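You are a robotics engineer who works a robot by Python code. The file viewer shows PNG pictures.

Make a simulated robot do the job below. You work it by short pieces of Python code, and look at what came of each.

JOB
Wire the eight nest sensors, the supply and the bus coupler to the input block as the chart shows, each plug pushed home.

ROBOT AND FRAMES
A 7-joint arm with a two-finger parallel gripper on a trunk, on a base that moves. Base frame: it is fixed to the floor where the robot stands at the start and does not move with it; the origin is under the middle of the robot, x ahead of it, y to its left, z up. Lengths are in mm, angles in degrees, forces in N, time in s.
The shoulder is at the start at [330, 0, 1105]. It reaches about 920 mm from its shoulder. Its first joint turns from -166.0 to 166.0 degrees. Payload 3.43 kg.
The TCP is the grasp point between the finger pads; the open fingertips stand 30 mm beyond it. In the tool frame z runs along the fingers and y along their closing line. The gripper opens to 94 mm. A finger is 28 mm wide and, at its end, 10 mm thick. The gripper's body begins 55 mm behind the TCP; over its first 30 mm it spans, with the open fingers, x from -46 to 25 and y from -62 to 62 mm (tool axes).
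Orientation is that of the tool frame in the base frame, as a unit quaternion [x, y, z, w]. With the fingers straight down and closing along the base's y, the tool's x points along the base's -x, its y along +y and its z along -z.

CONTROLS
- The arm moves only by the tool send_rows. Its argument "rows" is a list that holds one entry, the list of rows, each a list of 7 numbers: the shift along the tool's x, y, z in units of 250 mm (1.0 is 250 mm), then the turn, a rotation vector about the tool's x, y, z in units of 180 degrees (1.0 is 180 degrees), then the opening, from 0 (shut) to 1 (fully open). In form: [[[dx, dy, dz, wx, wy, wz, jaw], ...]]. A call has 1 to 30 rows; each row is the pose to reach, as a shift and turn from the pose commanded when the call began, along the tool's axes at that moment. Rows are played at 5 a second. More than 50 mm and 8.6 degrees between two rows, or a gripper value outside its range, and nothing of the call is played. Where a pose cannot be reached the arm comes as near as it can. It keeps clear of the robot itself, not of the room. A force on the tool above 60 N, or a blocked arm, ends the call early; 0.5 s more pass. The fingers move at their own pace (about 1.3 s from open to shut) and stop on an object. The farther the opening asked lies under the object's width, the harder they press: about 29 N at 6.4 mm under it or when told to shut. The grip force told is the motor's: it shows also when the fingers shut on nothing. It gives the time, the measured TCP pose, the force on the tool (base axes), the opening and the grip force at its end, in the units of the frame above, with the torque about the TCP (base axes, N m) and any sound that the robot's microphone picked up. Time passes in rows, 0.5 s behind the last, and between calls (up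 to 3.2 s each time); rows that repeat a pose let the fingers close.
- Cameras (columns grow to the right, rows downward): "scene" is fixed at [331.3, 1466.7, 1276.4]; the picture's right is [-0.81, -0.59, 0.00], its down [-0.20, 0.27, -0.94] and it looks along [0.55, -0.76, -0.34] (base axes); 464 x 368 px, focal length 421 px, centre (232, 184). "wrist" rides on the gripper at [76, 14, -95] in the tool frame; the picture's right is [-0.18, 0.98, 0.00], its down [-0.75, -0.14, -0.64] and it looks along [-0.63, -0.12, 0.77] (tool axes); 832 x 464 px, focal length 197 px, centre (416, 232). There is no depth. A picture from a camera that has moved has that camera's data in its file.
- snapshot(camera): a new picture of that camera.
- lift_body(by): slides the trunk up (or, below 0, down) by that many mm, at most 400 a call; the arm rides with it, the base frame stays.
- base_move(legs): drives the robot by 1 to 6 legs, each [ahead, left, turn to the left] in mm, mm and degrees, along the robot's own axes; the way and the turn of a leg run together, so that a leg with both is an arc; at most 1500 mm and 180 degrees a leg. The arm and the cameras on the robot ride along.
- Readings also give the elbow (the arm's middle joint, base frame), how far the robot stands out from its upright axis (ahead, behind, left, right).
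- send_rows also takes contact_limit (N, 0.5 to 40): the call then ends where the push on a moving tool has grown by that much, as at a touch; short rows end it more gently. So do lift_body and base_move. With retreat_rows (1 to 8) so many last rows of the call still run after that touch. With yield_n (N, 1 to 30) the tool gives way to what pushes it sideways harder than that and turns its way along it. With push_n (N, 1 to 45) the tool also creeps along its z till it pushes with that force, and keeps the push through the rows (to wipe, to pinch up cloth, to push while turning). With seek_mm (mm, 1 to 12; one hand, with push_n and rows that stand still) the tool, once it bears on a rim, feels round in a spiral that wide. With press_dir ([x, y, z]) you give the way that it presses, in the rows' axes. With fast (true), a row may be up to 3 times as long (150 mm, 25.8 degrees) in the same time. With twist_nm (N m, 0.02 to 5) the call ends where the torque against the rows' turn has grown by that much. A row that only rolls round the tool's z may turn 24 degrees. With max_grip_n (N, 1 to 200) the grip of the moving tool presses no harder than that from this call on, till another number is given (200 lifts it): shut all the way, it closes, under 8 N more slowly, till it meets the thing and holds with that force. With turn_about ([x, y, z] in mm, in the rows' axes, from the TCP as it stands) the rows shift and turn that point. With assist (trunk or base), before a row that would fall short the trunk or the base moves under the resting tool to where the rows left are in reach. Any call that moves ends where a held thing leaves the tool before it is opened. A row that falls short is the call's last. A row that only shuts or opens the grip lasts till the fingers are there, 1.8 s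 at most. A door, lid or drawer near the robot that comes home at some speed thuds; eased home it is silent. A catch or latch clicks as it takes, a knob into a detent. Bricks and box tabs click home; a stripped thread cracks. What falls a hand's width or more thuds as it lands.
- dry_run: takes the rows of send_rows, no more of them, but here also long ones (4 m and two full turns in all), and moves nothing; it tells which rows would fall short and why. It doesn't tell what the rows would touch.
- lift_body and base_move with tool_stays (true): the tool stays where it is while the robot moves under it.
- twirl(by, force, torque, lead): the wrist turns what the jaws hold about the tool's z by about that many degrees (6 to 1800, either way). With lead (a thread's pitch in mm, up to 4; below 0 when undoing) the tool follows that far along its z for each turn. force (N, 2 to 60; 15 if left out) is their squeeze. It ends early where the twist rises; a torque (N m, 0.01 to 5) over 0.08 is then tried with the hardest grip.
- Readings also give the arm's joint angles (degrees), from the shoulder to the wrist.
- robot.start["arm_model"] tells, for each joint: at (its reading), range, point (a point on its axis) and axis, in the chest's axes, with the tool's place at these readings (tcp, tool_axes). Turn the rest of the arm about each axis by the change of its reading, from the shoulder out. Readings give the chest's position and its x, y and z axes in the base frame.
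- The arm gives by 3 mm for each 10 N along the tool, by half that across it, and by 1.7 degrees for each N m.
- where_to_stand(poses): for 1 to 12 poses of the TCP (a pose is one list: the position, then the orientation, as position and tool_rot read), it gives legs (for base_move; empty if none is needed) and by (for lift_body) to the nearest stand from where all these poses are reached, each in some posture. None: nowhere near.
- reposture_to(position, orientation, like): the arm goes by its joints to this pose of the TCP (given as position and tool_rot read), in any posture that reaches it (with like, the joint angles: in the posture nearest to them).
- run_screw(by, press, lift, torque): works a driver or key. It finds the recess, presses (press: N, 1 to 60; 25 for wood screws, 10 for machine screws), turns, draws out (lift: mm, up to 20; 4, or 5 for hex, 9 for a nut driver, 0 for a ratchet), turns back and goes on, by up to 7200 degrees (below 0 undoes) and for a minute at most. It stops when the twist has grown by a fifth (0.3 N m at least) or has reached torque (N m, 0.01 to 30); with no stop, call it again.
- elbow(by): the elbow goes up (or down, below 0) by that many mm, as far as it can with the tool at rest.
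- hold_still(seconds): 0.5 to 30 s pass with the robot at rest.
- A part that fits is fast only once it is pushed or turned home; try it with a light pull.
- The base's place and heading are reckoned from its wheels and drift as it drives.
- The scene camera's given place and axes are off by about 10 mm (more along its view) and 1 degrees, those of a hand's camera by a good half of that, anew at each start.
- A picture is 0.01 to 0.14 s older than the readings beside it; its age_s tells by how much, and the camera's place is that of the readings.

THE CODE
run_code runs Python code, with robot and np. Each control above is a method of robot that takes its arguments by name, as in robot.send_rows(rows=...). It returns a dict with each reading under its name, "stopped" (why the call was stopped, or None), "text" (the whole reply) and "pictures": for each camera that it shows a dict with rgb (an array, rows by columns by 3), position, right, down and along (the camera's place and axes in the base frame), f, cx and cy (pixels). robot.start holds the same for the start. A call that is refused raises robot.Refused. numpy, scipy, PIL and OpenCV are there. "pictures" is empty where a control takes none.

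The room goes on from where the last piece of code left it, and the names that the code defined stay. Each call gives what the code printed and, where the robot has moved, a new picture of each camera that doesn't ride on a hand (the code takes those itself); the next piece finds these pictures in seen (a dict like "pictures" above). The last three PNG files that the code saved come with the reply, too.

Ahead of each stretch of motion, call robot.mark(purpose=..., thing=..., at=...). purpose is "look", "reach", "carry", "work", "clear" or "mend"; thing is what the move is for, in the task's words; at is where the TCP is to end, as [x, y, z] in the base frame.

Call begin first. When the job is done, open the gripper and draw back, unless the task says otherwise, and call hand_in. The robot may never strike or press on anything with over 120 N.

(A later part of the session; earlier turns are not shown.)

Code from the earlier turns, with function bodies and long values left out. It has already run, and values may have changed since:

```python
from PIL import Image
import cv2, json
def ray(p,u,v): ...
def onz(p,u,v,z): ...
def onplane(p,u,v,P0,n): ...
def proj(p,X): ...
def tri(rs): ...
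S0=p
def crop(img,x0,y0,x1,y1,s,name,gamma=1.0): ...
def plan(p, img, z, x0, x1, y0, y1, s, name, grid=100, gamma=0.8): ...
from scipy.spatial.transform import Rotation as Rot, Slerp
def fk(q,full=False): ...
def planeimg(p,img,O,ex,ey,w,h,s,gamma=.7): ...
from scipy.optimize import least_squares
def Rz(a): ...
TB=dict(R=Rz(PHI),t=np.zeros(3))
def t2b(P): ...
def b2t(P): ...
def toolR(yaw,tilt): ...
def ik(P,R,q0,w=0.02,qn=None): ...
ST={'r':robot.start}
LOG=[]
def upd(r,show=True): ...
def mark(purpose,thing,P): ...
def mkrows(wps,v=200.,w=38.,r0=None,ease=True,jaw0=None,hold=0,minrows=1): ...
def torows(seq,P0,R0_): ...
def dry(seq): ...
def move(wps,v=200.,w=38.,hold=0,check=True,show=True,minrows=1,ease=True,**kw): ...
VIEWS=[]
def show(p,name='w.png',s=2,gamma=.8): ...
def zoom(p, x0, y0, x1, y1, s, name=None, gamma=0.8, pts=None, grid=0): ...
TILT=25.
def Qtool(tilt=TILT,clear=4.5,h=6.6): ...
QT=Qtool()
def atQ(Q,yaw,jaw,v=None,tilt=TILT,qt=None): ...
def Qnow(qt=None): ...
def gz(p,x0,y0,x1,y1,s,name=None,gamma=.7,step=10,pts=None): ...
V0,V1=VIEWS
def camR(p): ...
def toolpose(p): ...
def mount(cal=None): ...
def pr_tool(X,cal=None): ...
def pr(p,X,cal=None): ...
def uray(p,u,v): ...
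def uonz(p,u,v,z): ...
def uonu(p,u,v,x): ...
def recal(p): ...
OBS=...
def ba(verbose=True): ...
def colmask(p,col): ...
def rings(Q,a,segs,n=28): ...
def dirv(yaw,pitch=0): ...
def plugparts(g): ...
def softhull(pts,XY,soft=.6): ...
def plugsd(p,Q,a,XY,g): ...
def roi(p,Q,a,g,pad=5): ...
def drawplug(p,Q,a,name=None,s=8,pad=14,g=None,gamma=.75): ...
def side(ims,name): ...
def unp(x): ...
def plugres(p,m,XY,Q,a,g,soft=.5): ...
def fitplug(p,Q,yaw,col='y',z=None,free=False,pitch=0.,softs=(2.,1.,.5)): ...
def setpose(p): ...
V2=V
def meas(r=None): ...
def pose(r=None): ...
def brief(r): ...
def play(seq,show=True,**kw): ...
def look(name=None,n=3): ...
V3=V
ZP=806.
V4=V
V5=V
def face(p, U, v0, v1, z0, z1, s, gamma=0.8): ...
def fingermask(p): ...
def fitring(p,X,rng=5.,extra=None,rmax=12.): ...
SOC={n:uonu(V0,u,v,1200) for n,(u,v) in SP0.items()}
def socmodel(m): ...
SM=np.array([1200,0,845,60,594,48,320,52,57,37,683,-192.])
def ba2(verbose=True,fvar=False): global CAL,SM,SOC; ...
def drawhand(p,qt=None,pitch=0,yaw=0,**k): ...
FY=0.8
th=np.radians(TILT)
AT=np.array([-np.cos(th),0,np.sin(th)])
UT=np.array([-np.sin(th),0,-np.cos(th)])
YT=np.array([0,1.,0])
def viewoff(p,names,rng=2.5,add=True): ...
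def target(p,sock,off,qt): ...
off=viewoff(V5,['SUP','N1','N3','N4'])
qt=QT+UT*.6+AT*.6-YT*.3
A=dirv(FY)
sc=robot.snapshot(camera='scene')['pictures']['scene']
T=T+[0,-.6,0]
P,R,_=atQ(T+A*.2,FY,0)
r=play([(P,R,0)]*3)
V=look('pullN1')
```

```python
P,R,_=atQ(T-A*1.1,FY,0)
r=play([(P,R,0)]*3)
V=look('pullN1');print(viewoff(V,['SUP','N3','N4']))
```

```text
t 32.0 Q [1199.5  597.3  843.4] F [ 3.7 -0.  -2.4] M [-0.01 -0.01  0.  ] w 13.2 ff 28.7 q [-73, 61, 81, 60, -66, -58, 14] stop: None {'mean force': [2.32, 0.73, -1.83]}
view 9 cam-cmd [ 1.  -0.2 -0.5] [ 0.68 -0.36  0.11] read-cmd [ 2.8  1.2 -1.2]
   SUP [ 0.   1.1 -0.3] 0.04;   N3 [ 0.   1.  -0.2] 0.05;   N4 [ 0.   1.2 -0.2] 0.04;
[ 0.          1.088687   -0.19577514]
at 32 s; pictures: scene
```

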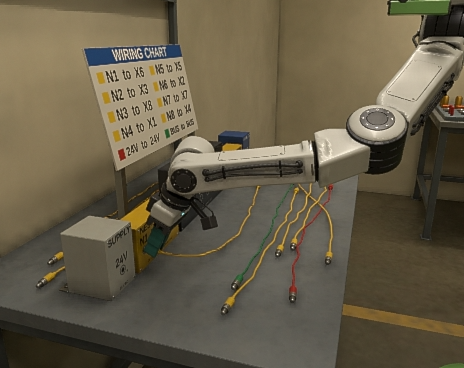

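```python
PL={}
for n,(u,v),yaw,col in [('Y1L',(205,317),90,'y'),('GL',(302,316),90,'g'),('Y2L',(232,351),90,'y'),('Y3L',(409,331),90,'y'),('Y4L',(444,343),90,'y'),('RL',(268,424),100,'r'),('Y5L',(431,442),90,'y'),('Y1R',(586,243),-90,'y'),('GR',(664,242),-90,'g'),('Y2R',(648,258),-90,'y'),('Y3R',(770,249),-90,'y'),('Y4R',(826,262),-90,'y'),('RR',(762,299),-90,'r'),('Y5R',(711,230),-75,'y')]:
    print(n,end=' ');PL[n]=fitplug(V0,uonz(V0,u,v,ZP),yaw,col)[:2]
SPX={'Y1L':(160+195/6,150+1025/6),'GL':(160+462/6,150+770/6),'Y2L':(160+485/6,150+922/6),'Y3L':(160+720/6,150+587/6),'Y4L':(160+805/6,150+548/6),'RL':(160+798/6,150+838/6),'Y5L':(160+1016/6,150+630/6),'Y1R':(160+680/6,150+272/6),'GR':(160+792/6,150+195/6),'Y2R':(160+818/6,150+242/6),'Y3R':(160+935/6,150+121/6),'Y4R':(160+1007/6,150+109/6),'RR':(160+1024/6,150+221/6),'Y5R':(160+825/6,150+126/6)}
X3=[PL[n][0]-23*dirv(PL[n][1]) for n in SPX];uv=[SPX[n] for n in SPX]
for n,(a,b) in dict(SUP=(617,900),N1=(748,777),N2=(813,718),N3=(870,666),N4=(922,617),I24=(992,487),X1=(1043,380),X2=(1085,343),X3=(1125,313),X4=(1161,283),X5=(1046,503),X6=(1088,465),X7=(1126,430),N5=(1244,327),N6=(1271,300),N7=(1295,277),N8=(1319,254)).items():
    X3.append(SOC[n]);uv.append((20+a/6,120+b/6))
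X3=np.array(X3);uv=np.array(uv)
Sp=b2t(S0['position']);SR=TB['R'].T@camR(S0)
def scam(x):
    M=Rot.from_rotvec(np.radians(x[3:6])).as_matrix()@SR
    return dict(position=Sp+x[:3],right=M[:,0],down=M[:,1],along=M[:,2],f=421.2,cx=232,cy=184)
s=least_squares(lambda x:np.r_[((proj(scam(x),X3)-uv)/.5).ravel(),x[:3]/20,x[3:]/2],np.zeros(6),loss='soft_l1');SC=scam(s.x)
print(s.x.round(2),np.abs(proj(SC,X3)-uv).mean(0))
def scene(n=4):
    p=dict(SC);p['img']=np.mean([robot.snapshot(camera='scene')['pictures']['scene']['rgb'].astype(np.float32) for i in range(n)],0);return p
def splan(name='s.png',z=803):
    p=scene();return plan(p,p['img'],z,760,1260,-320,830,1.3,name)
splan();
```

```text
Y1L plug [1025.4  768.4  806. ] yaw 89.3 pitch 0.0 rms 0.111
GL plug [993.8 613.3 806. ] yaw 88.6 pitch 0.0 rms 0.071
Y2L plug [958.9 694.4 806. ] yaw 90.8 pitch 0.0 rms 0.097
Y3L plug [937.1 453.9 806. ] yaw 89.7 pitch 0.0 rms 0.091
Y4L plug [910.4 408.7 806. ] yaw 94.4 pitch 0.0 rms 0.100
RL plug [871.4 616.5 806. ] yaw 98.8 pitch 0.0 rms 0.064
Y5L plug [823.1 450.6 806. ] yaw 91.8 pitch 0.0 rms 0.086
Y1R plug [1035.3   75.1  806. ] yaw -87.8 pitch 0.0 rms 0.116
GR plug [1004.5  -76.9  806. ] yaw -86.2 pitch 0.0 rms 0.086
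Y2R plug [975.4   1.2 806. ] yaw -87.0 pitch 0.0 rms 0.121
Y3R plug [ 946.4 -236.6  806. ] yaw -86.6 pitch 0.0 rms 0.144
Y4R plug [ 905.1 -278.9  806. ] yaw -92.2 pitch 0.0 rms 0.166
RR plug [873.3 -71.7 806. ] yaw -87.3 pitch 0.0 rms 0.086
Y5R plug [1011.1 -203.1  806. ] yaw -82.0 pitch 0.0 rms 0.155
[-6.3   7.29 -9.02 -0.5  -0.98  0.47] [0.27143813 0.33221582]
at 34 s; pictures: s.png
```

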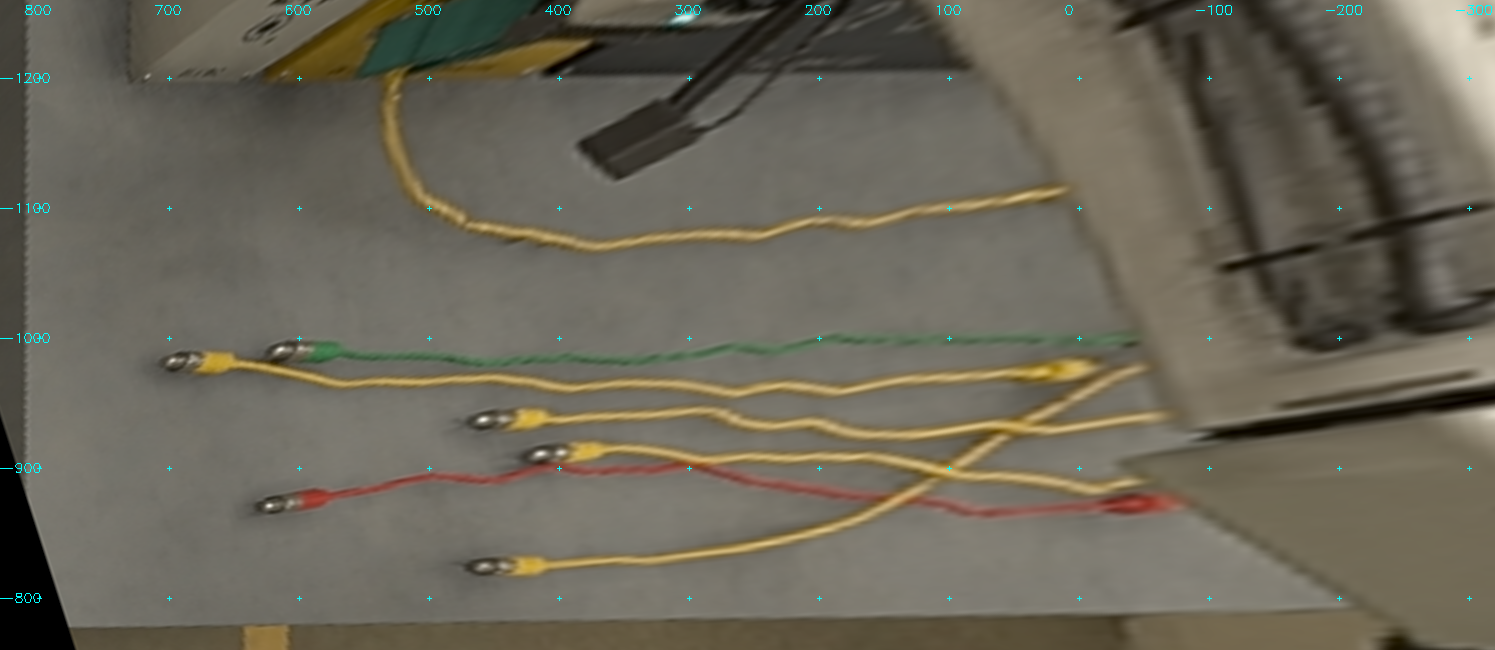

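```python
def release(T,open_=25):
    """opens in place, gives the first waypoints of the way out"""
    P,R,_=atQ(T+A*.5,FY,0)
    play([(P,R,open_)])
    return [(P-R[:,2]*45-A*5,R,open_+3,120)]
mark('clear','sensor cable plug in N1',pose()[0]-pose()[1][:,2]*45)
w0=release(T)
wps=w0+[atQ([1100,400,925],-25,30),atQ([1075,40,905],-88,32)]
mark('reach','sensor cable plug for X6',wps[-1][0])
r=move(wps,v=220)
V=look('Y1R');show(V)
```

```text
t 35.6 Q [1196.6  594.9  845.2] F [-0.9  0.5 -0.4] M [-0.01  0.03  0.01] w 25.5 ff 0.1 q [-73, 60, 81, 60, -66, -58, 15] stop: None 
t 40.0 Q [1075.8   37.9  901.1] F [ 0.4 -0.5  0.1] M [-0.04  0.01  0.02] w 32.3 ff 0.0 q [-41, 61, 90, 94, -75, -71, 38] stop: None 
view 10 cam-cmd [ 1.  -1.1 -4. ] [ 0.08 -0.62  0.22] read-cmd [ 0.5 -2.1 -3.8]
at 40 s; pictures: scene, w.png
```

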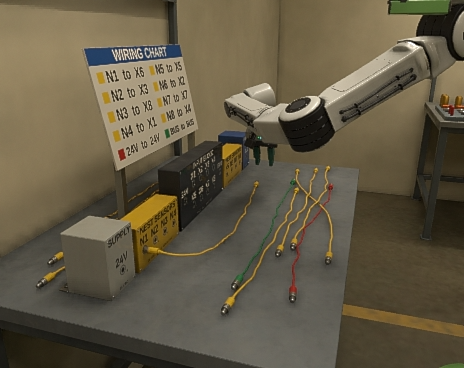

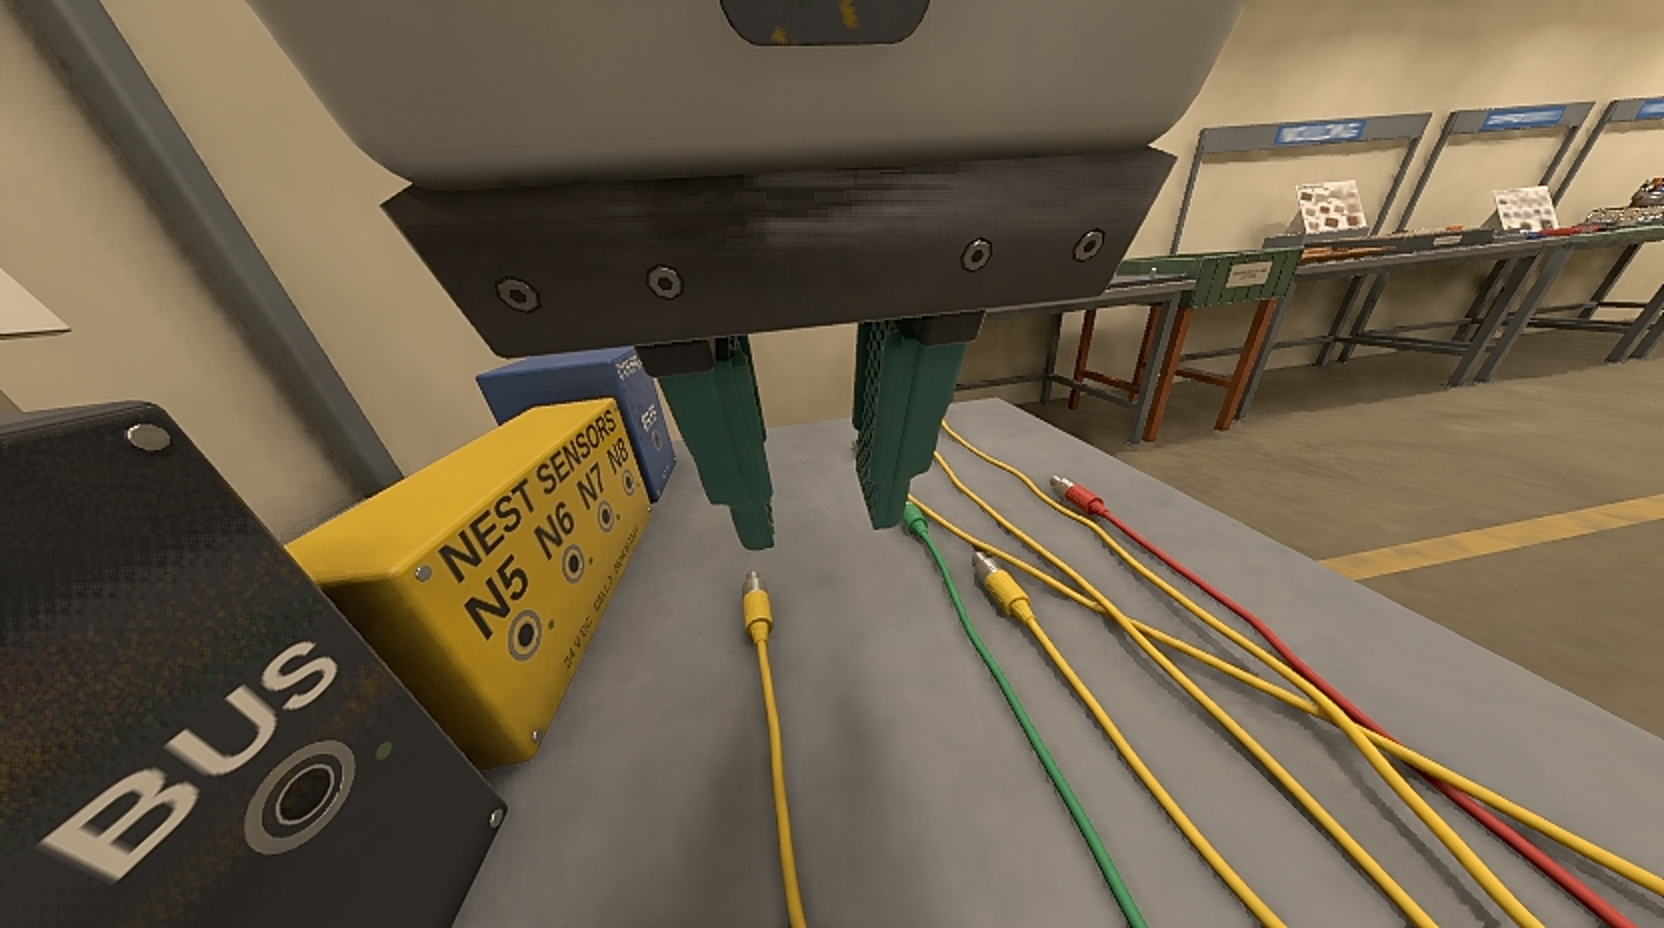

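```python
def resync(p,g=1.):
    Pc,Rc=toolpose(p);Pm,Rm=p['meas'];P0,R0_=ST['cmd']
    Pa=(Pc+Pm)/2;Ra=Rot.from_matrix([Rc,Rm]).mean()
    dr=(Ra*Rot.from_matrix(R0_).inv()).as_rotvec()
    ST['cmd']=(P0+g*(Pa-P0),Rot.from_rotvec(g*dr).as_matrix()@R0_);p['cmd']=ST['cmd']
def play(seq,show=True,**kw):
    k=int(np.ceil(len(seq)/30));m=int(np.ceil(len(seq)/k))
    for i in range(0,len(seq),m):
        P0,R0_=pose();part=seq[i:i+m]
        r=upd(robot.send_rows(rows=[torows(part,P0,R0_)],**kw),show)
        last=part[-1];ST['jaw']=last[2];Pm,Rm=meas(r)
        if r['stopped'] and 'on the row' in r['stopped']:
            import re
            j=min(int(re.search(r'row (\d+)',r['stopped']).group(1))-1,len(part)-1)
            a=part[j-1][0] if j>0 else P0;d=part[j][0]-a;d=d/(np.linalg.norm(d)+1e-9)
            ST['cmd']=(a+d*np.dot(Pm-a,d),part[j][1]);ST['jaw']=part[j][2]
        elif r['stopped'] or 'push_n' in kw or 'yield_n' in kw or np.linalg.norm(Pm-last[0])>10:
            ST['cmd']=(Pm,Rm)
            if not r['stopped'] and 'push_n' not in kw: print('OFF by',(Pm-last[0]).round(1))
        else: ST['cmd']=(last[0],last[1])
        if r['stopped']: break
    return r
V10=V;resync(V)
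for vi in(7,8,9):
    for n in OBS: OBS[n]=[o for o in OBS[n] if o[0]!=vi or vi==9]
viewoff(V,['IBUS','N5','N6','N7','N8','BUS'],rng=6)
ba2()
for v_ in (V1,V2,V3): fitplug(v_,[1024.5,765],90)
Q,yaw,_=fitplug(V,uonz(V,377,294,ZP),-83)
drawplug(V,Q,dirv(yaw),'a.png');
```

```text
IBUS [0.  3.5 3.2] 0.09;   N5 [0.  5.9 4.3] 0.05;   N6 [0.  7.6 4.4] 0.05;   N7 [ 0.  -4.4 -4.9] 0.41;   N8 [ 0. -2. -5.] 0.69;   BUS [ 0.  -5.9  7.2] 0.68;
cal [ 2.53 -4.23  5.59 -0.14  0.4   0.07] [0.44 0.38 0.59 0.08 0.13 0.12]
fing [  1.76  13.79  30.04  23.93 -64.17  21.91  39.93]
SM [1203.5   19.2  844.8   60.   596.5   48.   323.    52.    56.9   37.4  683.9 -195.2] [0.9 2.1 0.8 0.3 0.6 0.2 0.8 0.2 0.4 1.3 0.7 2.4]
0 [ 0.52 -0.53 -0.1  -0.07 -0.05 -0.01] rms px 0.06
1 [-0.39 -0.16  0.    0.02  0.05 -0.01] rms px 0.10
2 [ 0.26  0.21 -0.05 -0.01 -0.01  0.01] rms px 0.09
3 [ 0.06  0.24  0.83 -0.03 -0.1   0.04] rms px 0.06
5 [-0.04  0.4  -0.82 -0.06  0.03  0.05] rms px 0.06
9 [ 0.    0.06  0.17 -0.01 -0.   -0.01] rms px 0.05
10 [-0.41 -0.24 -0.02 -0.    0.03 -0.06] rms px 0.04
plug [1024.5  765.8  806. ] yaw 90.5 pitch 0.0 rms 0.078
plug [1024.2  766.   806. ] yaw 90.5 pitch 0.0 rms 0.087
plug [1024.7  764.7  806. ] yaw 90.5 pitch 0.0 rms 0.099
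plug [1118.7  -13.   806. ] yaw -82.3 pitch 0.0 rms 0.102
at 40 s; pictures: a.png
```

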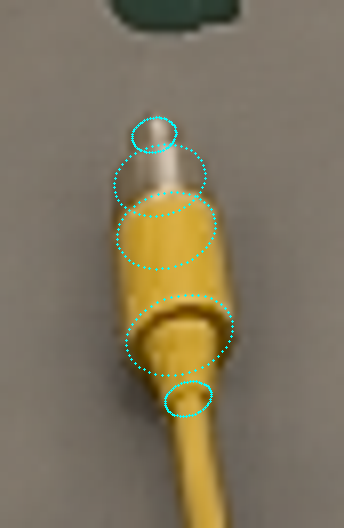

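```python
FY=1.1;A=dirv(FY)
def grasp(Q,yaw,thing,jaw=28,dz=0.,tilt=TILT,pre=[]):
    a=dirv(yaw);G=np.r_[Q[:2],Q[2]+dz]
    wps=list(pre)+[atQ(G+[0,0,28]-a*4,yaw,jaw,130,tilt),atQ(G,yaw,jaw,55,tilt)]
    mark('reach',thing,wps[-1][0])
    seq=mkrows(wps);P,R,_=seq[-1];seq+=[(P,R,jaw),(P,R,0),(P,R,0)]
    t=dry(seq)
    if 'every row is in reach' not in t: raise RuntimeError(t)
    return play(seq)
def handfit(p,col='y'):
    """shift of the plug against its nominal place in the fingers, from its rear face and boot"""
    P,R=toolpose(p)
    return drawhand(p,s=12,pad=14)
r=grasp(Q,yaw,'sensor cable plug for X6')
V=look('gripY1R');side([drawhand(V4,s=12,pad=14),drawhand(V,s=12,pad=14)],'a.png')
```

```text
t 43.0 Q [1120.5  -11.6  806.8] F [-0.4  0.1  1.2] M [ 0.01 -0.01  0.01] w 13.6 ff 29.2 q [-29, 54, 89, 74, -71, -62, 40] stop: None {'mean force': [-0.28, 0.42, 1.31]}
view 11 cam-cmd [0.1 2.2 0.1] [0.37 0.02 0.09] read-cmd [1.6 1.2 1. ]
at 43 s; pictures: scene, a.png
```

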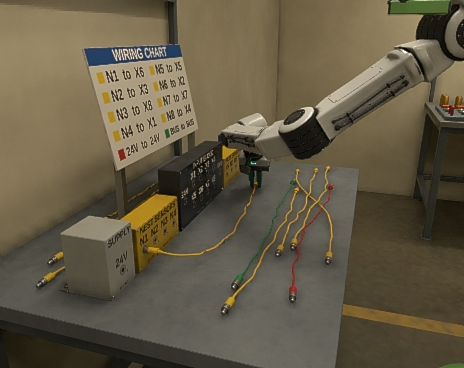

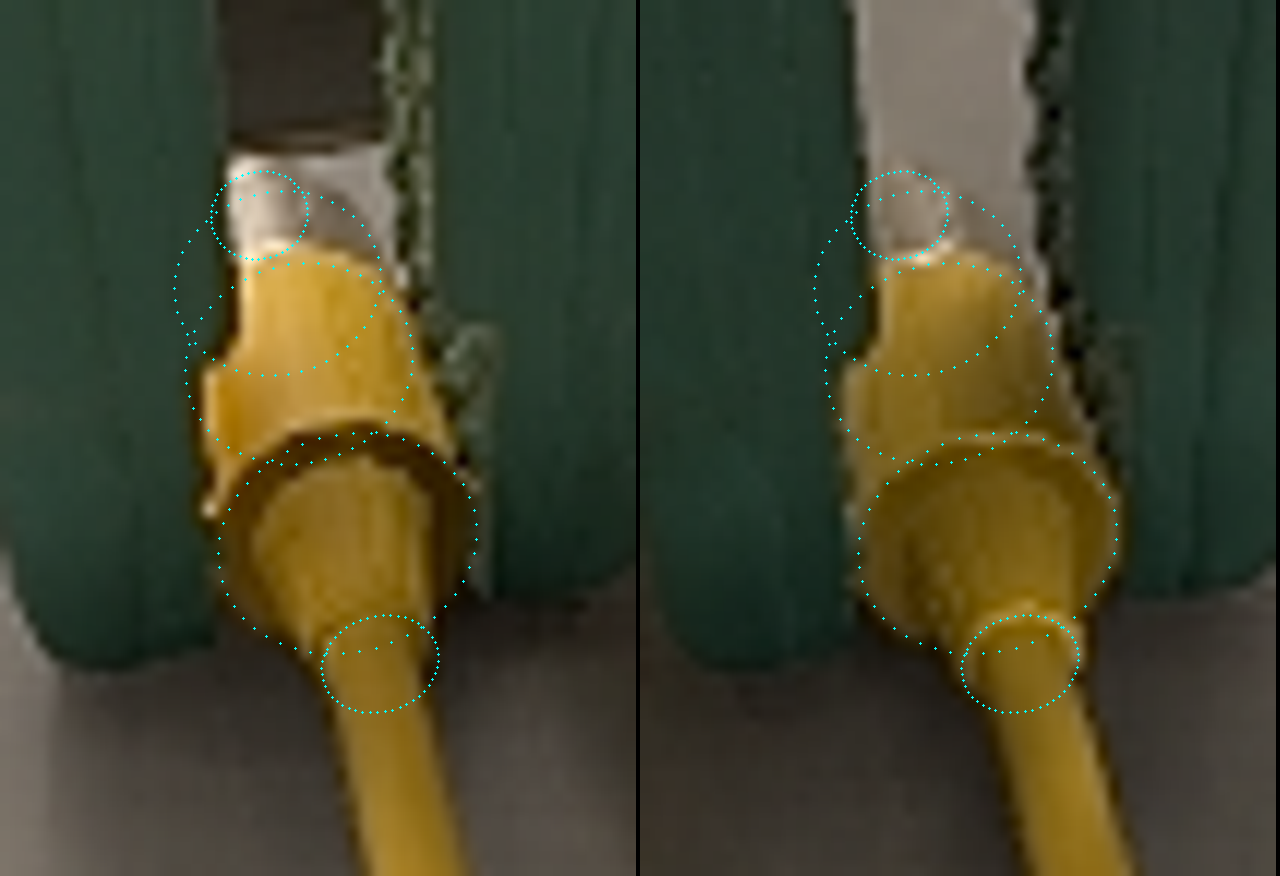

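```python
def pre(s,d=30): return SOC[s]-A*d
wps=[atQ([1120,5,832],-68,0,110),atQ([1132,150,843],-28,0),atQ(pre('X6',45)+[0,-8,0],-2,0),atQ(pre('X6',28),FY,0,70)]
mark('carry','sensor cable plug to X6',wps[-1][0])
r=move(wps,v=150)
V=look('preX6');resync(V,.6);show(V);splan();off=viewoff(V,['I24','X5','X6','X7','X8','X1','X4','IBUS']);drawhand(V,name='a.png',s=10,pad=25);
```

```text
t 46.3 Q [1176.2  272.1  846. ] F [-0.1 -0.6  0.4] M [-0.02  0.03  0.02] w 13.6 ff 28.6 q [-60, 51, 87, 97, -37, -77, -36] stop: None 
view 12 cam-cmd [-0.1  0.4  0. ] [0.23 0.13 0.05] read-cmd [0.3 1.4 1.3]
   I24 [ 0.  -1.2 -1.1] 0.07;   X5 [ 0.  -1.1 -0.9] 0.09;   X6 [ 0.  -1.7 -0.5] 0.23;   X7 [ 0.  -0.9 -0.8] 0.13;   X8 [ 0.  -0.7 -0.8] 0.1;   X1 [ 0.  -1.4  2.4] 0.82;   X4 [ 0.  -0.5 -2.1] 0.79;   IBUS [ 0.  -0.7 -0.9] 0.09;
at 47 s; pictures: scene, w.png, s.png, a.png
```

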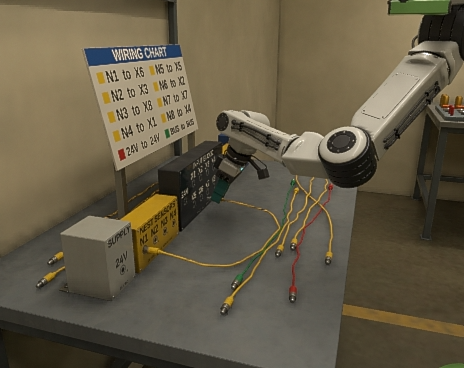

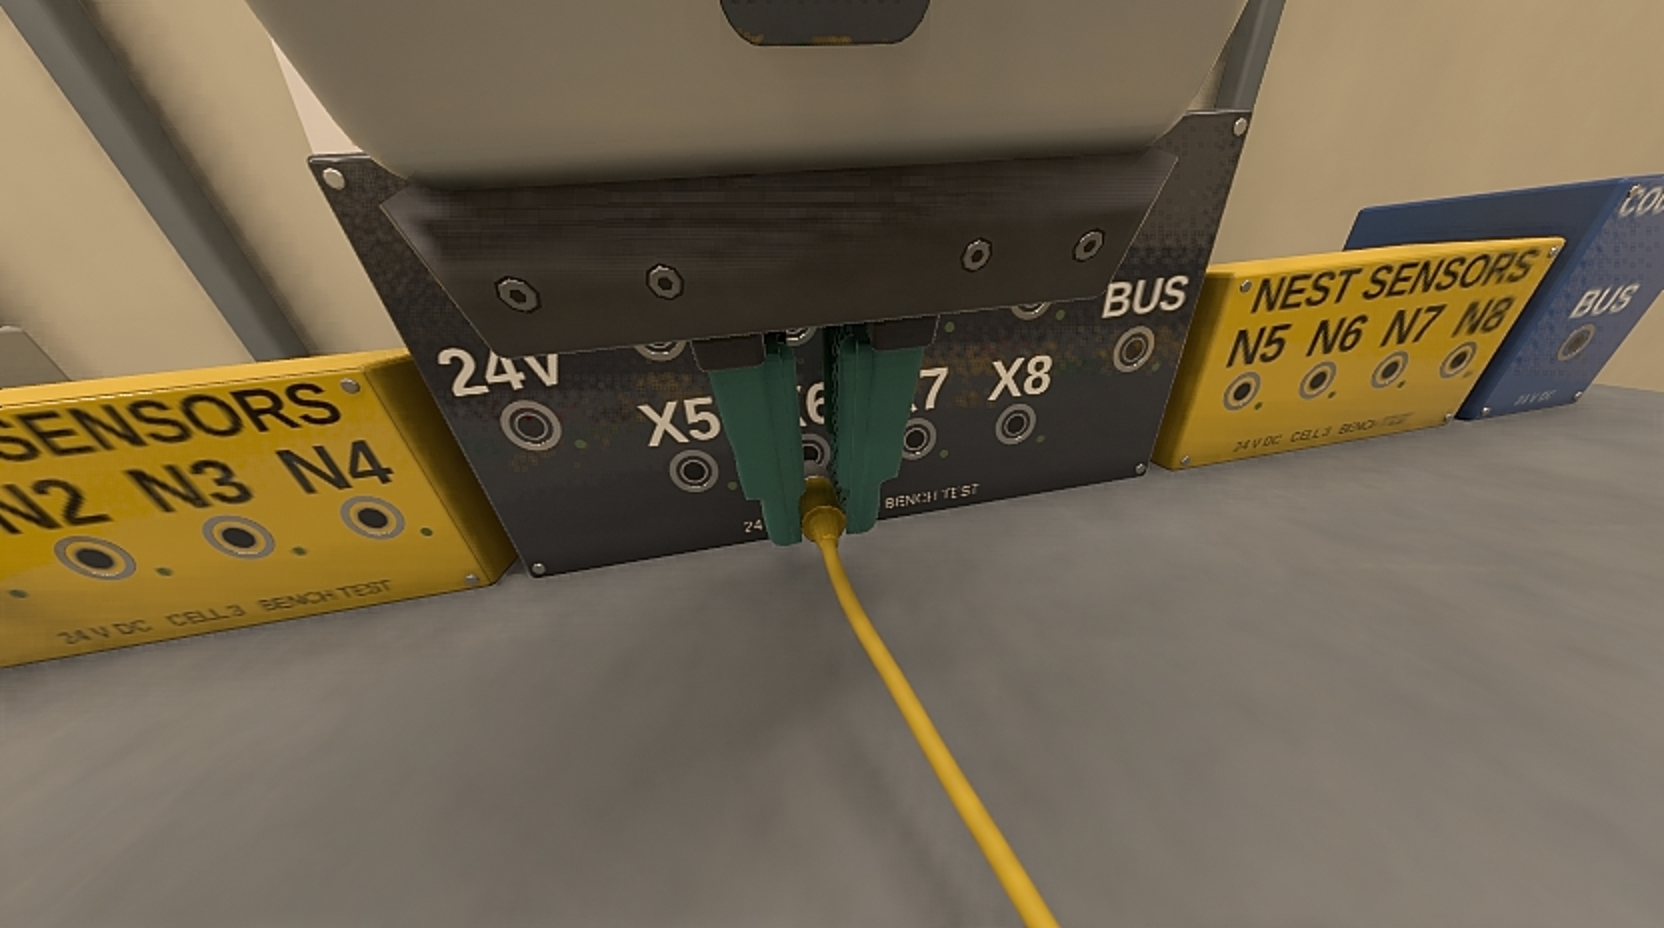

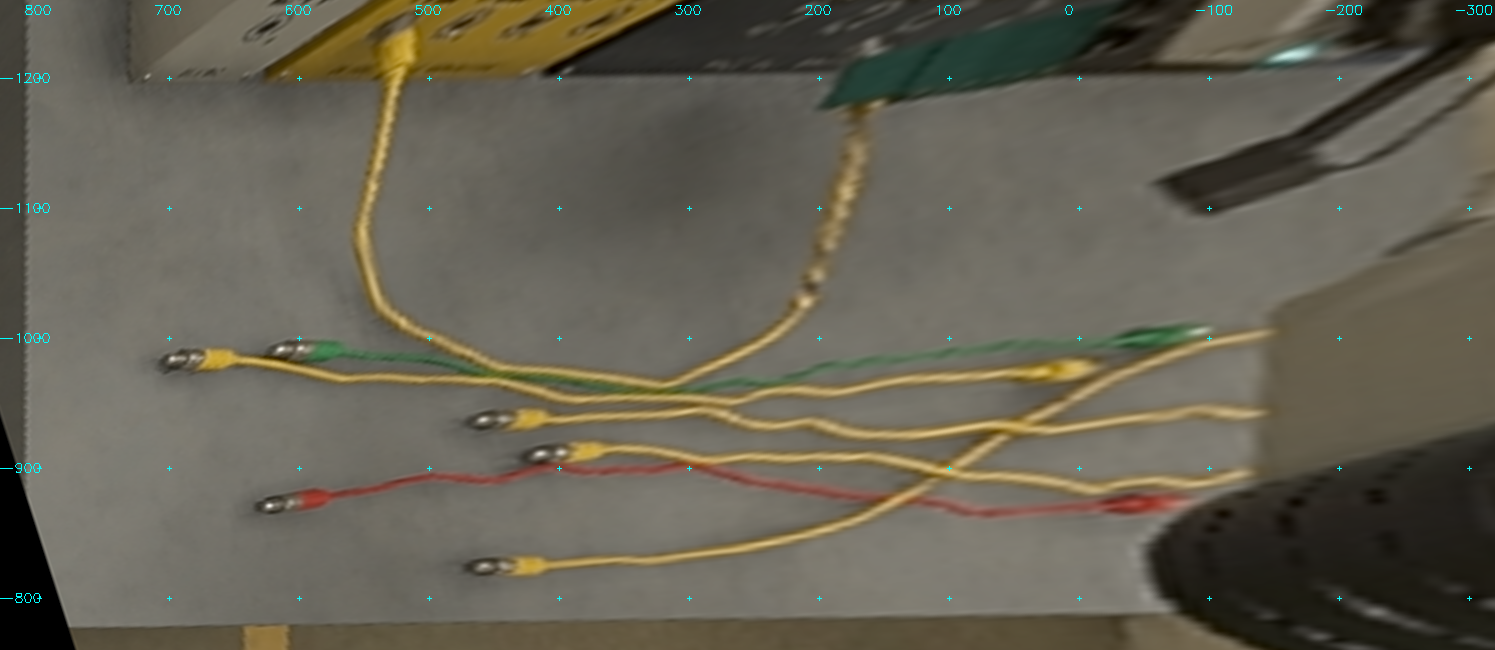

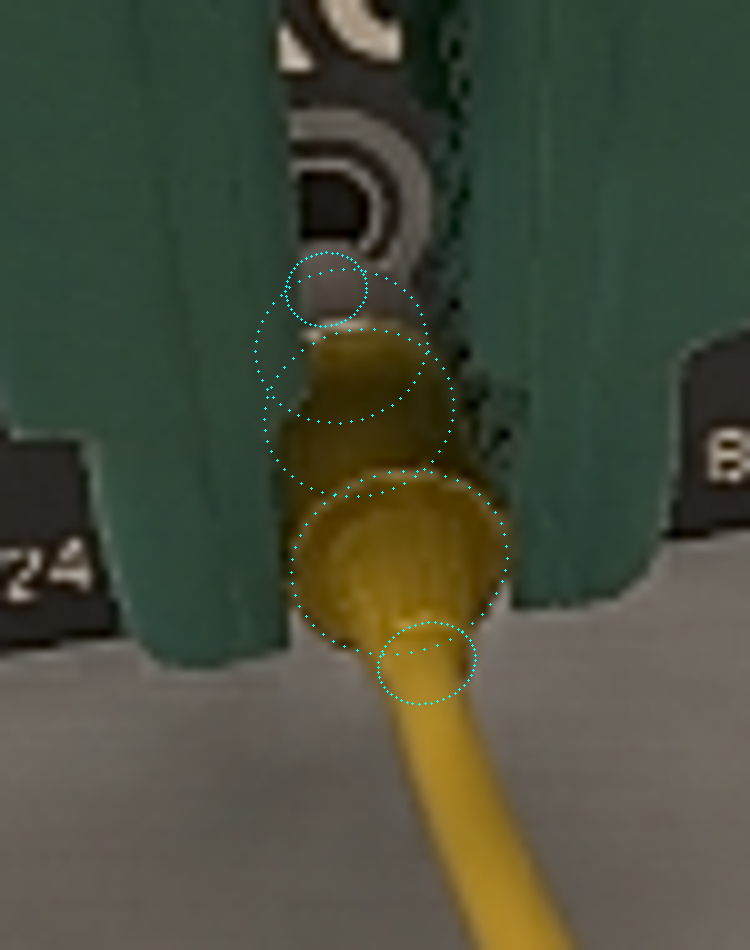

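```python
V12=V
viewoff(V12,['N2','N3','N4','N5','N6','N7','N8','BUS'],rng=3)
viewoff(V10,['N7','N8','BUS'],rng=3)
ba2();print('FY',np.degrees(SM[1]/1000))
def seated(p,s,names):
    off=viewoff(p,names,add=False);P,R=toolpose(p);q=R.T@(SOC[s]+off-P)-QT
    print('seat offset along,left,up',np.round([q@AT,q@YT,q@UT],1))
for vi in(6,7,8,9): seated(VIEWS[vi],'N1',['SUP','N3','N4'])
off=viewoff(V12,['I24','X5','X7','X8'])
```

```text
N2 [ 0.  -1.9 -1.2] 0.11;   N3 [ 0.  -1.7 -1.1] 0.06;   N4 [ 0.  -1.3 -1.1] 0.04;   N5 [ 0.  -0.8 -0.9] 0.04;   N6 [ 0.  -0.8 -0.9] 0.05;   N7 [ 0.  -0.9 -0.9] 0.08;   N8 [ 0.  -0.9 -0.9] 0.1;   BUS [ 0.  -0.5 -0.6] 0.11;
   N7 [0.  1.6 0.7] 0.07;   N8 [0.  2.  0.7] 0.13;   BUS [0.  3.2 1.3] 0.17;
cal [ 2.41 -4.21  5.71 -0.16  0.41  0.08] [0.41 0.34 0.56 0.07 0.11 0.1 ]
fing [  1.71  13.78  30.05  23.68 -63.97  21.96  40.03]
SM [1204.    18.8  844.3   60.1  596.5   48.   322.6   52.    56.9   36.7  684.2 -195.7] [0.7 1.8 0.7 0.2 0.5 0.1 0.5 0.2 0.3 1.  0.6 1.7]
0 [ 0.44 -0.7  -0.07 -0.08 -0.05 -0.01] rms px 0.06
1 [-0.36 -0.2   0.02  0.02  0.04 -0.01] rms px 0.10
2 [ 0.26  0.15 -0.2  -0.01  0.01  0.  ] rms px 0.09
3 [ 0.06  0.18  0.65 -0.02 -0.08  0.03] rms px 0.05
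5 [ 0.06  0.45 -1.06 -0.07  0.04  0.04] rms px 0.07
9 [ 0.14  0.09 -0.06 -0.01 -0.    0.  ] rms px 0.04
10 [-0.39 -0.47 -0.13  0.02  0.04 -0.06] rms px 0.05
12 [-0.22  0.43  0.79  0.04 -0.02  0.03] rms px 0.07
FY 1.078693131311811
   SUP [ 0.  -0.6  0.1] 0.02;   N3 [ 0.  -0.3  0.2] 0.03;   N4 [ 0.  -0.2  0.3] 0.05;
seat offset along,left,up [5.7 0.5 0.4]
   SUP [ 0.   0.1 -0. ] 0.03;   N3 [0.  0.4 0.3] 0.04;   N4 [0.  0.5 0.4] 0.04;
seat offset along,left,up [0.3 0.4 0.5]
   SUP [ 0.  -0.3  0.4] 0.03;   N3 [0.  1.4 0.5] 0.04;   N4 [0.  1.9 0.5] 0.03;
seat offset along,left,up [-0.7  1.2  0.9]
   SUP [ 0. -0.  0.] 0.04;   N3 [ 0.  -0.3 -0. ] 0.05;   N4 [ 0.  -0.2 -0. ] 0.04;
seat offset along,left,up [0.8 0.3 0.1]
   I24 [ 0.  -0.6 -0.8] 0.07;   X5 [ 0.  -0.6 -0.6] 0.09;   X7 [ 0.  -0.4 -0.6] 0.13;   X8 [ 0.  -0.3 -0.6] 0.1;
at 47 s; pictures: none, as the robot has not moved
```

```python
def FT(r=None): return np.array((r or ST['r'])['force'])@TB['R']
def insert(p,s,off,thing,dq=(0,.3,.4),tilt=TILT):
    global T
    qt=QT+AT*dq[0]+YT*dq[1]+UT*dq[2]
    T=target(p,s,off,qt);print('T',T.round(1))
    mark('work',thing,atQ(T,FY,0)[0])
    r=move([atQ(T-A*14,FY,0,40),atQ(T-A*2,FY,0,12)],contact_limit=8.,ease=False)
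    Pm,Rm=meas();d=(Pm+Rm@QT-T)@A;print('depth',round(d,1))
    if d<-8.: print('ON RIM');return False
    return pushhome()
def pushhome(extra=5.5):
    global T
    F=FT();T=T+np.array([0,np.clip(F[1]/5,-.6,.6),np.clip(F[2]/5,-.6,.6)])
    r=move([atQ(T+A*extra,FY,0,12)],contact_limit=24.,ease=False)
    ok='heard' in r or any('heard' in l for l in LOG[-2:])
    if not ok: print('NO SNAP');return False
    F=FT();Qc=Qnow();T=Qc+A*(F@A)/3.1
    P,R,_=atQ(T-A*1.3,FY,0)
    r=play([(P,R,0)]*3)
    return True
ok=insert(V12,'X6',off,'sensor cable plug into X6')
V=look('homeX6');seated(V,'X6',['I24','X5','X8']);drawhand(V,name='a.png',s=8,pad=25);
```

```text
T [1204.7  269.9  843.7]
t 48.8 Q [1200.3  270.7  844.1] F [-0.9  2.   0.5] M [0.04 0.03 0.01] w 13.6 ff 29.2 q [-56, 52, 84, 92, -38, -76, -34] stop: stopped in row 7: the force on the tool changed by as much as was asked; the commanded pose now lies on the row's line, as far along as the tool got {'stopped in row 7': "the force on the tool changed by as much as was asked; the commanded pose now lies on the row's line, as far along as the tool got"}
depth -4.4
t 50.1 Q [1205.1  271.   845.4] F [-12.8   0.2   1.6] M [-0.02  0.21  0.  ] w 13.6 ff 29.4 q [-55, 52, 83, 90, -38, -75, -33] stop: None {'heard': 'snap'}
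t 50.9 Q [1205.2  271.   845.3] F [ 3.2 -0.9  0.6] M [ 0.   -0.03 -0.02] w 13.6 ff 29.0 q [-55, 52, 83, 91, -38, -75, -34] stop: None {'mean force': [1.97, -0.61, -0.29]}
view 13 cam-cmd [-0.1 -0.4 -0.1] [ 0.11 -0.03  0.02] read-cmd [0.4 0.6 1.5]
   I24 [ 0.  -0.1 -0.3] 0.09;   X5 [ 0.  -0.3 -0.2] 0.09;   X8 [ 0.  -0.3  0.1] 0.09;
seat offset along,left,up [-0.1  0.3  0.5]
at 51 s; pictures: scene, a.png
```

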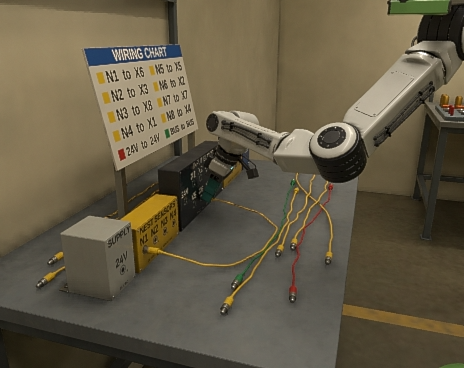

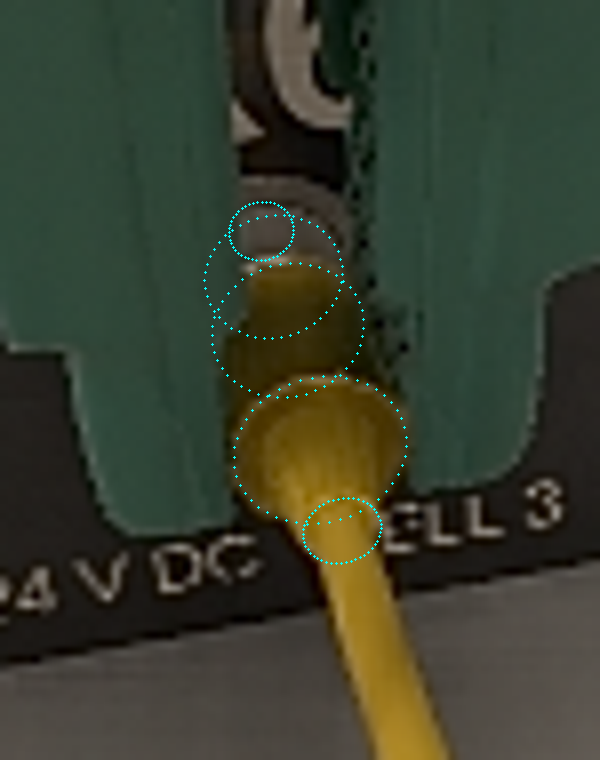

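```python
mark('clear','sensor cable plug in X6',pose()[0]-pose()[1][:,2]*45)
w0=release(T)
wps=w0+[atQ([1090,140,905],-30,28),atQ([1003,-66,880],-86,28)]
mark('reach','green bus cable plug',wps[-1][0])
r=move(wps,v=220)
V=look('GR');resync(V);show(V);splan()
Q,yaw,_=fitplug(V,[1004,-77],-86,'g')
def wplan(p,Q,rad=90,s=5,name=None,z=None,marks=[]):
    o=plan(p,p['img'],(ZP-3) if z is None else z,Q[0]-rad,Q[0]+rad,Q[1]-rad,Q[1]+rad,s,None,grid=20)
    for X in marks: cv2.circle(o,(int((Q[1]+rad-X[1])*s),int((Q[0]+rad-X[0])*s)),2,(255,0,255),-1)
    if name: Image.fromarray(o).save(name)
    return o
def fingerprint(Q,yaw,jaw):
    a=dirv(yaw);l=np.cross([0,0,1],a)
    return [Q+a*x+l*sg*y for sg in(1,-1) for x in np.arange(-33,-17,2.5) for y in(jaw/2+1,jaw/2+10)]
side([drawplug(V,Q,dirv(yaw)),wplan(V,Q-dirv(yaw)*20,70,5,marks=fingerprint(Q,yaw,24))],'a.png')
```

```text
t 51.9 Q [1205.8  271.2  843.5] F [-0.1  1.3 -0.4] M [ 0.    0.01 -0.01] w 24.4 ff 0.1 q [-55, 52, 83, 91, -38, -75, -33] stop: None 
t 55.4 Q [1002.1  -65.1  881.1] F [ 0.2 -0.1  0.3] M [-0.02  0.01 -0.01] w 28.5 ff 0.1 q [-30, 57, 92, 100, -64, -70, 17] stop: None 
view 14 cam-cmd [-0.1  0.1  0.2] [ 0.1   0.01 -0.12] read-cmd [-0.8  0.9  1.2]
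plug [1005.5  -76.7  806. ] yaw -84.6 pitch 0.0 rms 0.071
at 55 s; pictures: scene, w.png, s.png, a.png
```

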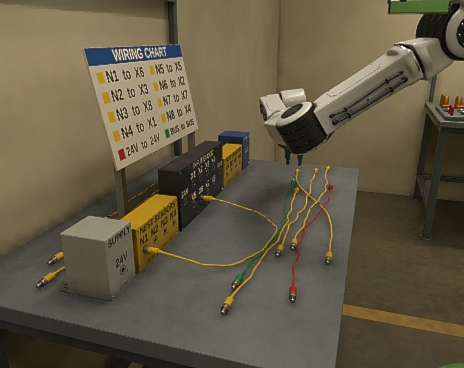

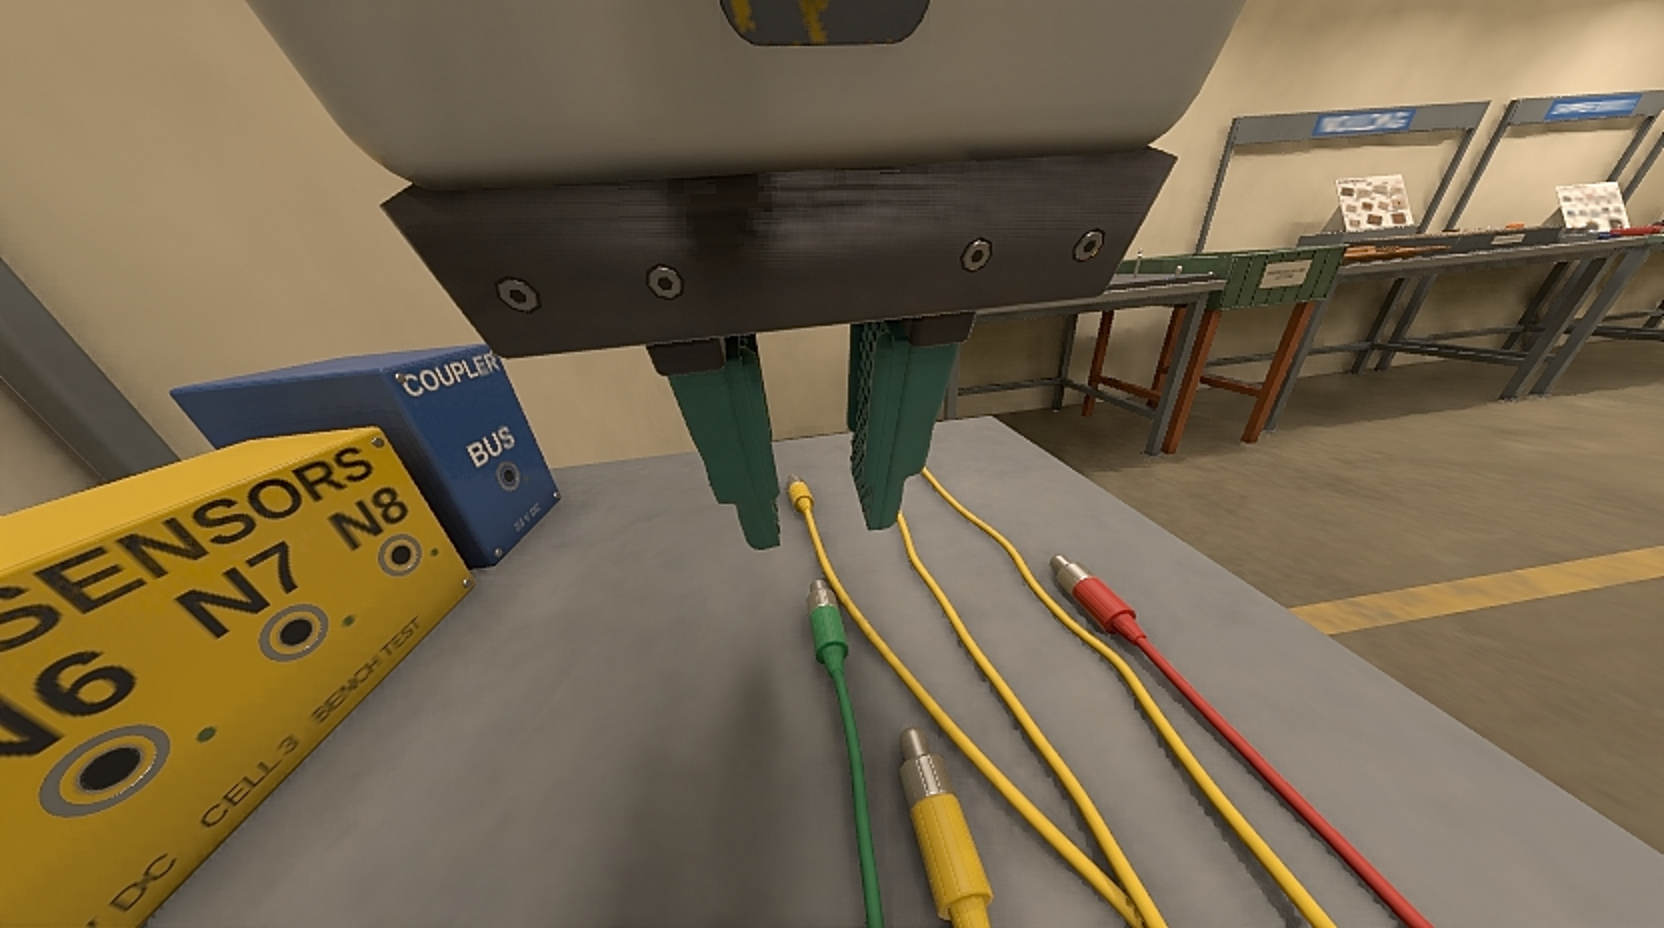

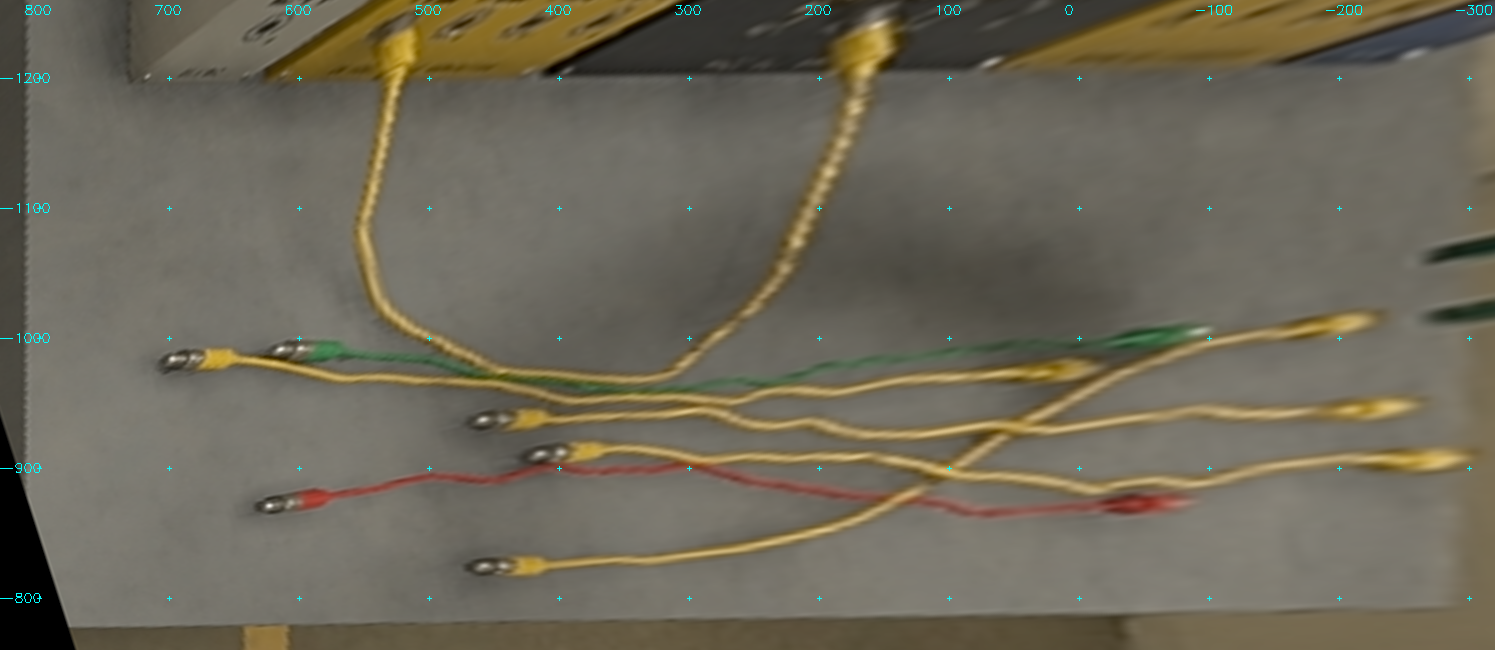

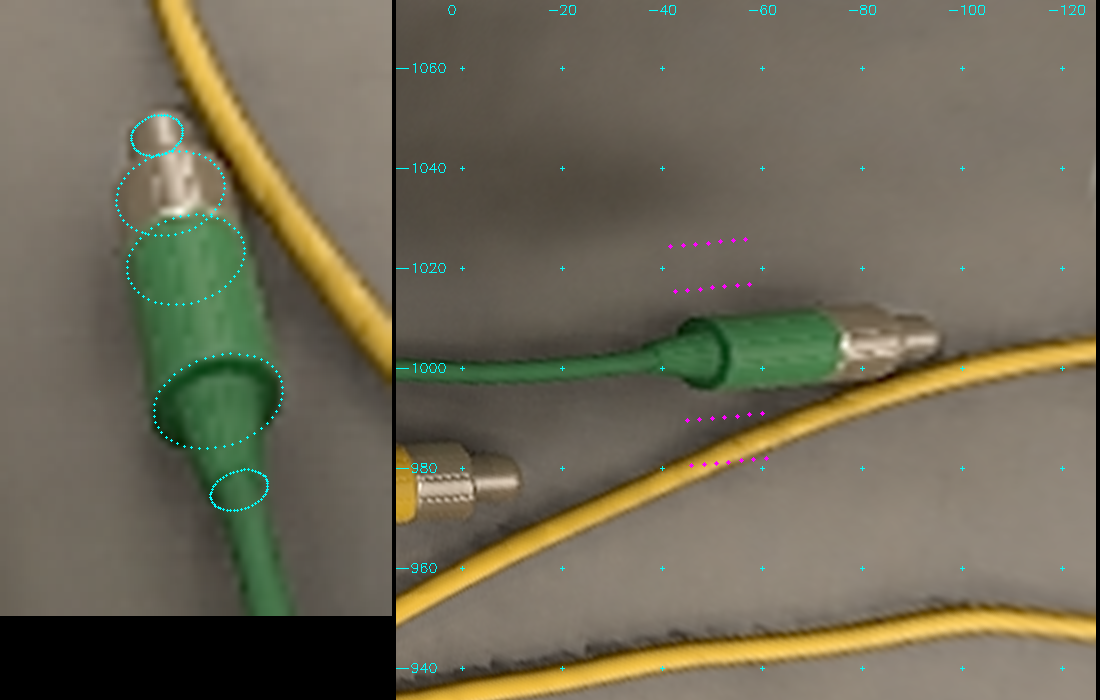

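```python
def grasp(Q,yaw,thing,jaw=26,dz=0.,tilt=TILT,pre=[],shift=0.,fmax=6.):
    a=dirv(yaw);l=np.cross([0,0,1],a);G=np.r_[Q[:2],Q[2]+dz]
    wps=list(pre)+[atQ(G+l*shift+[0,0,26]-a*4,yaw,jaw,130,tilt),atQ(G+l*shift,yaw,jaw,45,tilt)]
    mark('reach',thing,wps[-1][0])
    r=move(wps)
    if np.linalg.norm(r['force'])>fmax: print('FORCE, not closing');return False
    P,R,_=atQ(G,yaw,0,None,tilt)
    r=play([(P,R,0),(P,R,0)]);return 12.3<r['width']<14.6
ok=grasp(Q,yaw,'green bus cable plug',jaw=20,shift=1.)
V=look('gripGR');drawhand(V,name='a.png',s=8,pad=30);
```

```text
t 56.9 Q [1006.1  -75.3  806.3] F [0.2 1.1 6.1] M [ 0.02  0.13 -0.04] w 19.5 ff 0.0 q [-28, 51, 96, 92, -60, -63, 21] stop: None 
FORCE, not closing
view 15 cam-cmd [ 0.2 -0.4  0.5] [-0.02  0.16 -0.1 ] read-cmd [-0.3  1.2  0.4]
at 57 s; pictures: scene, a.png
```

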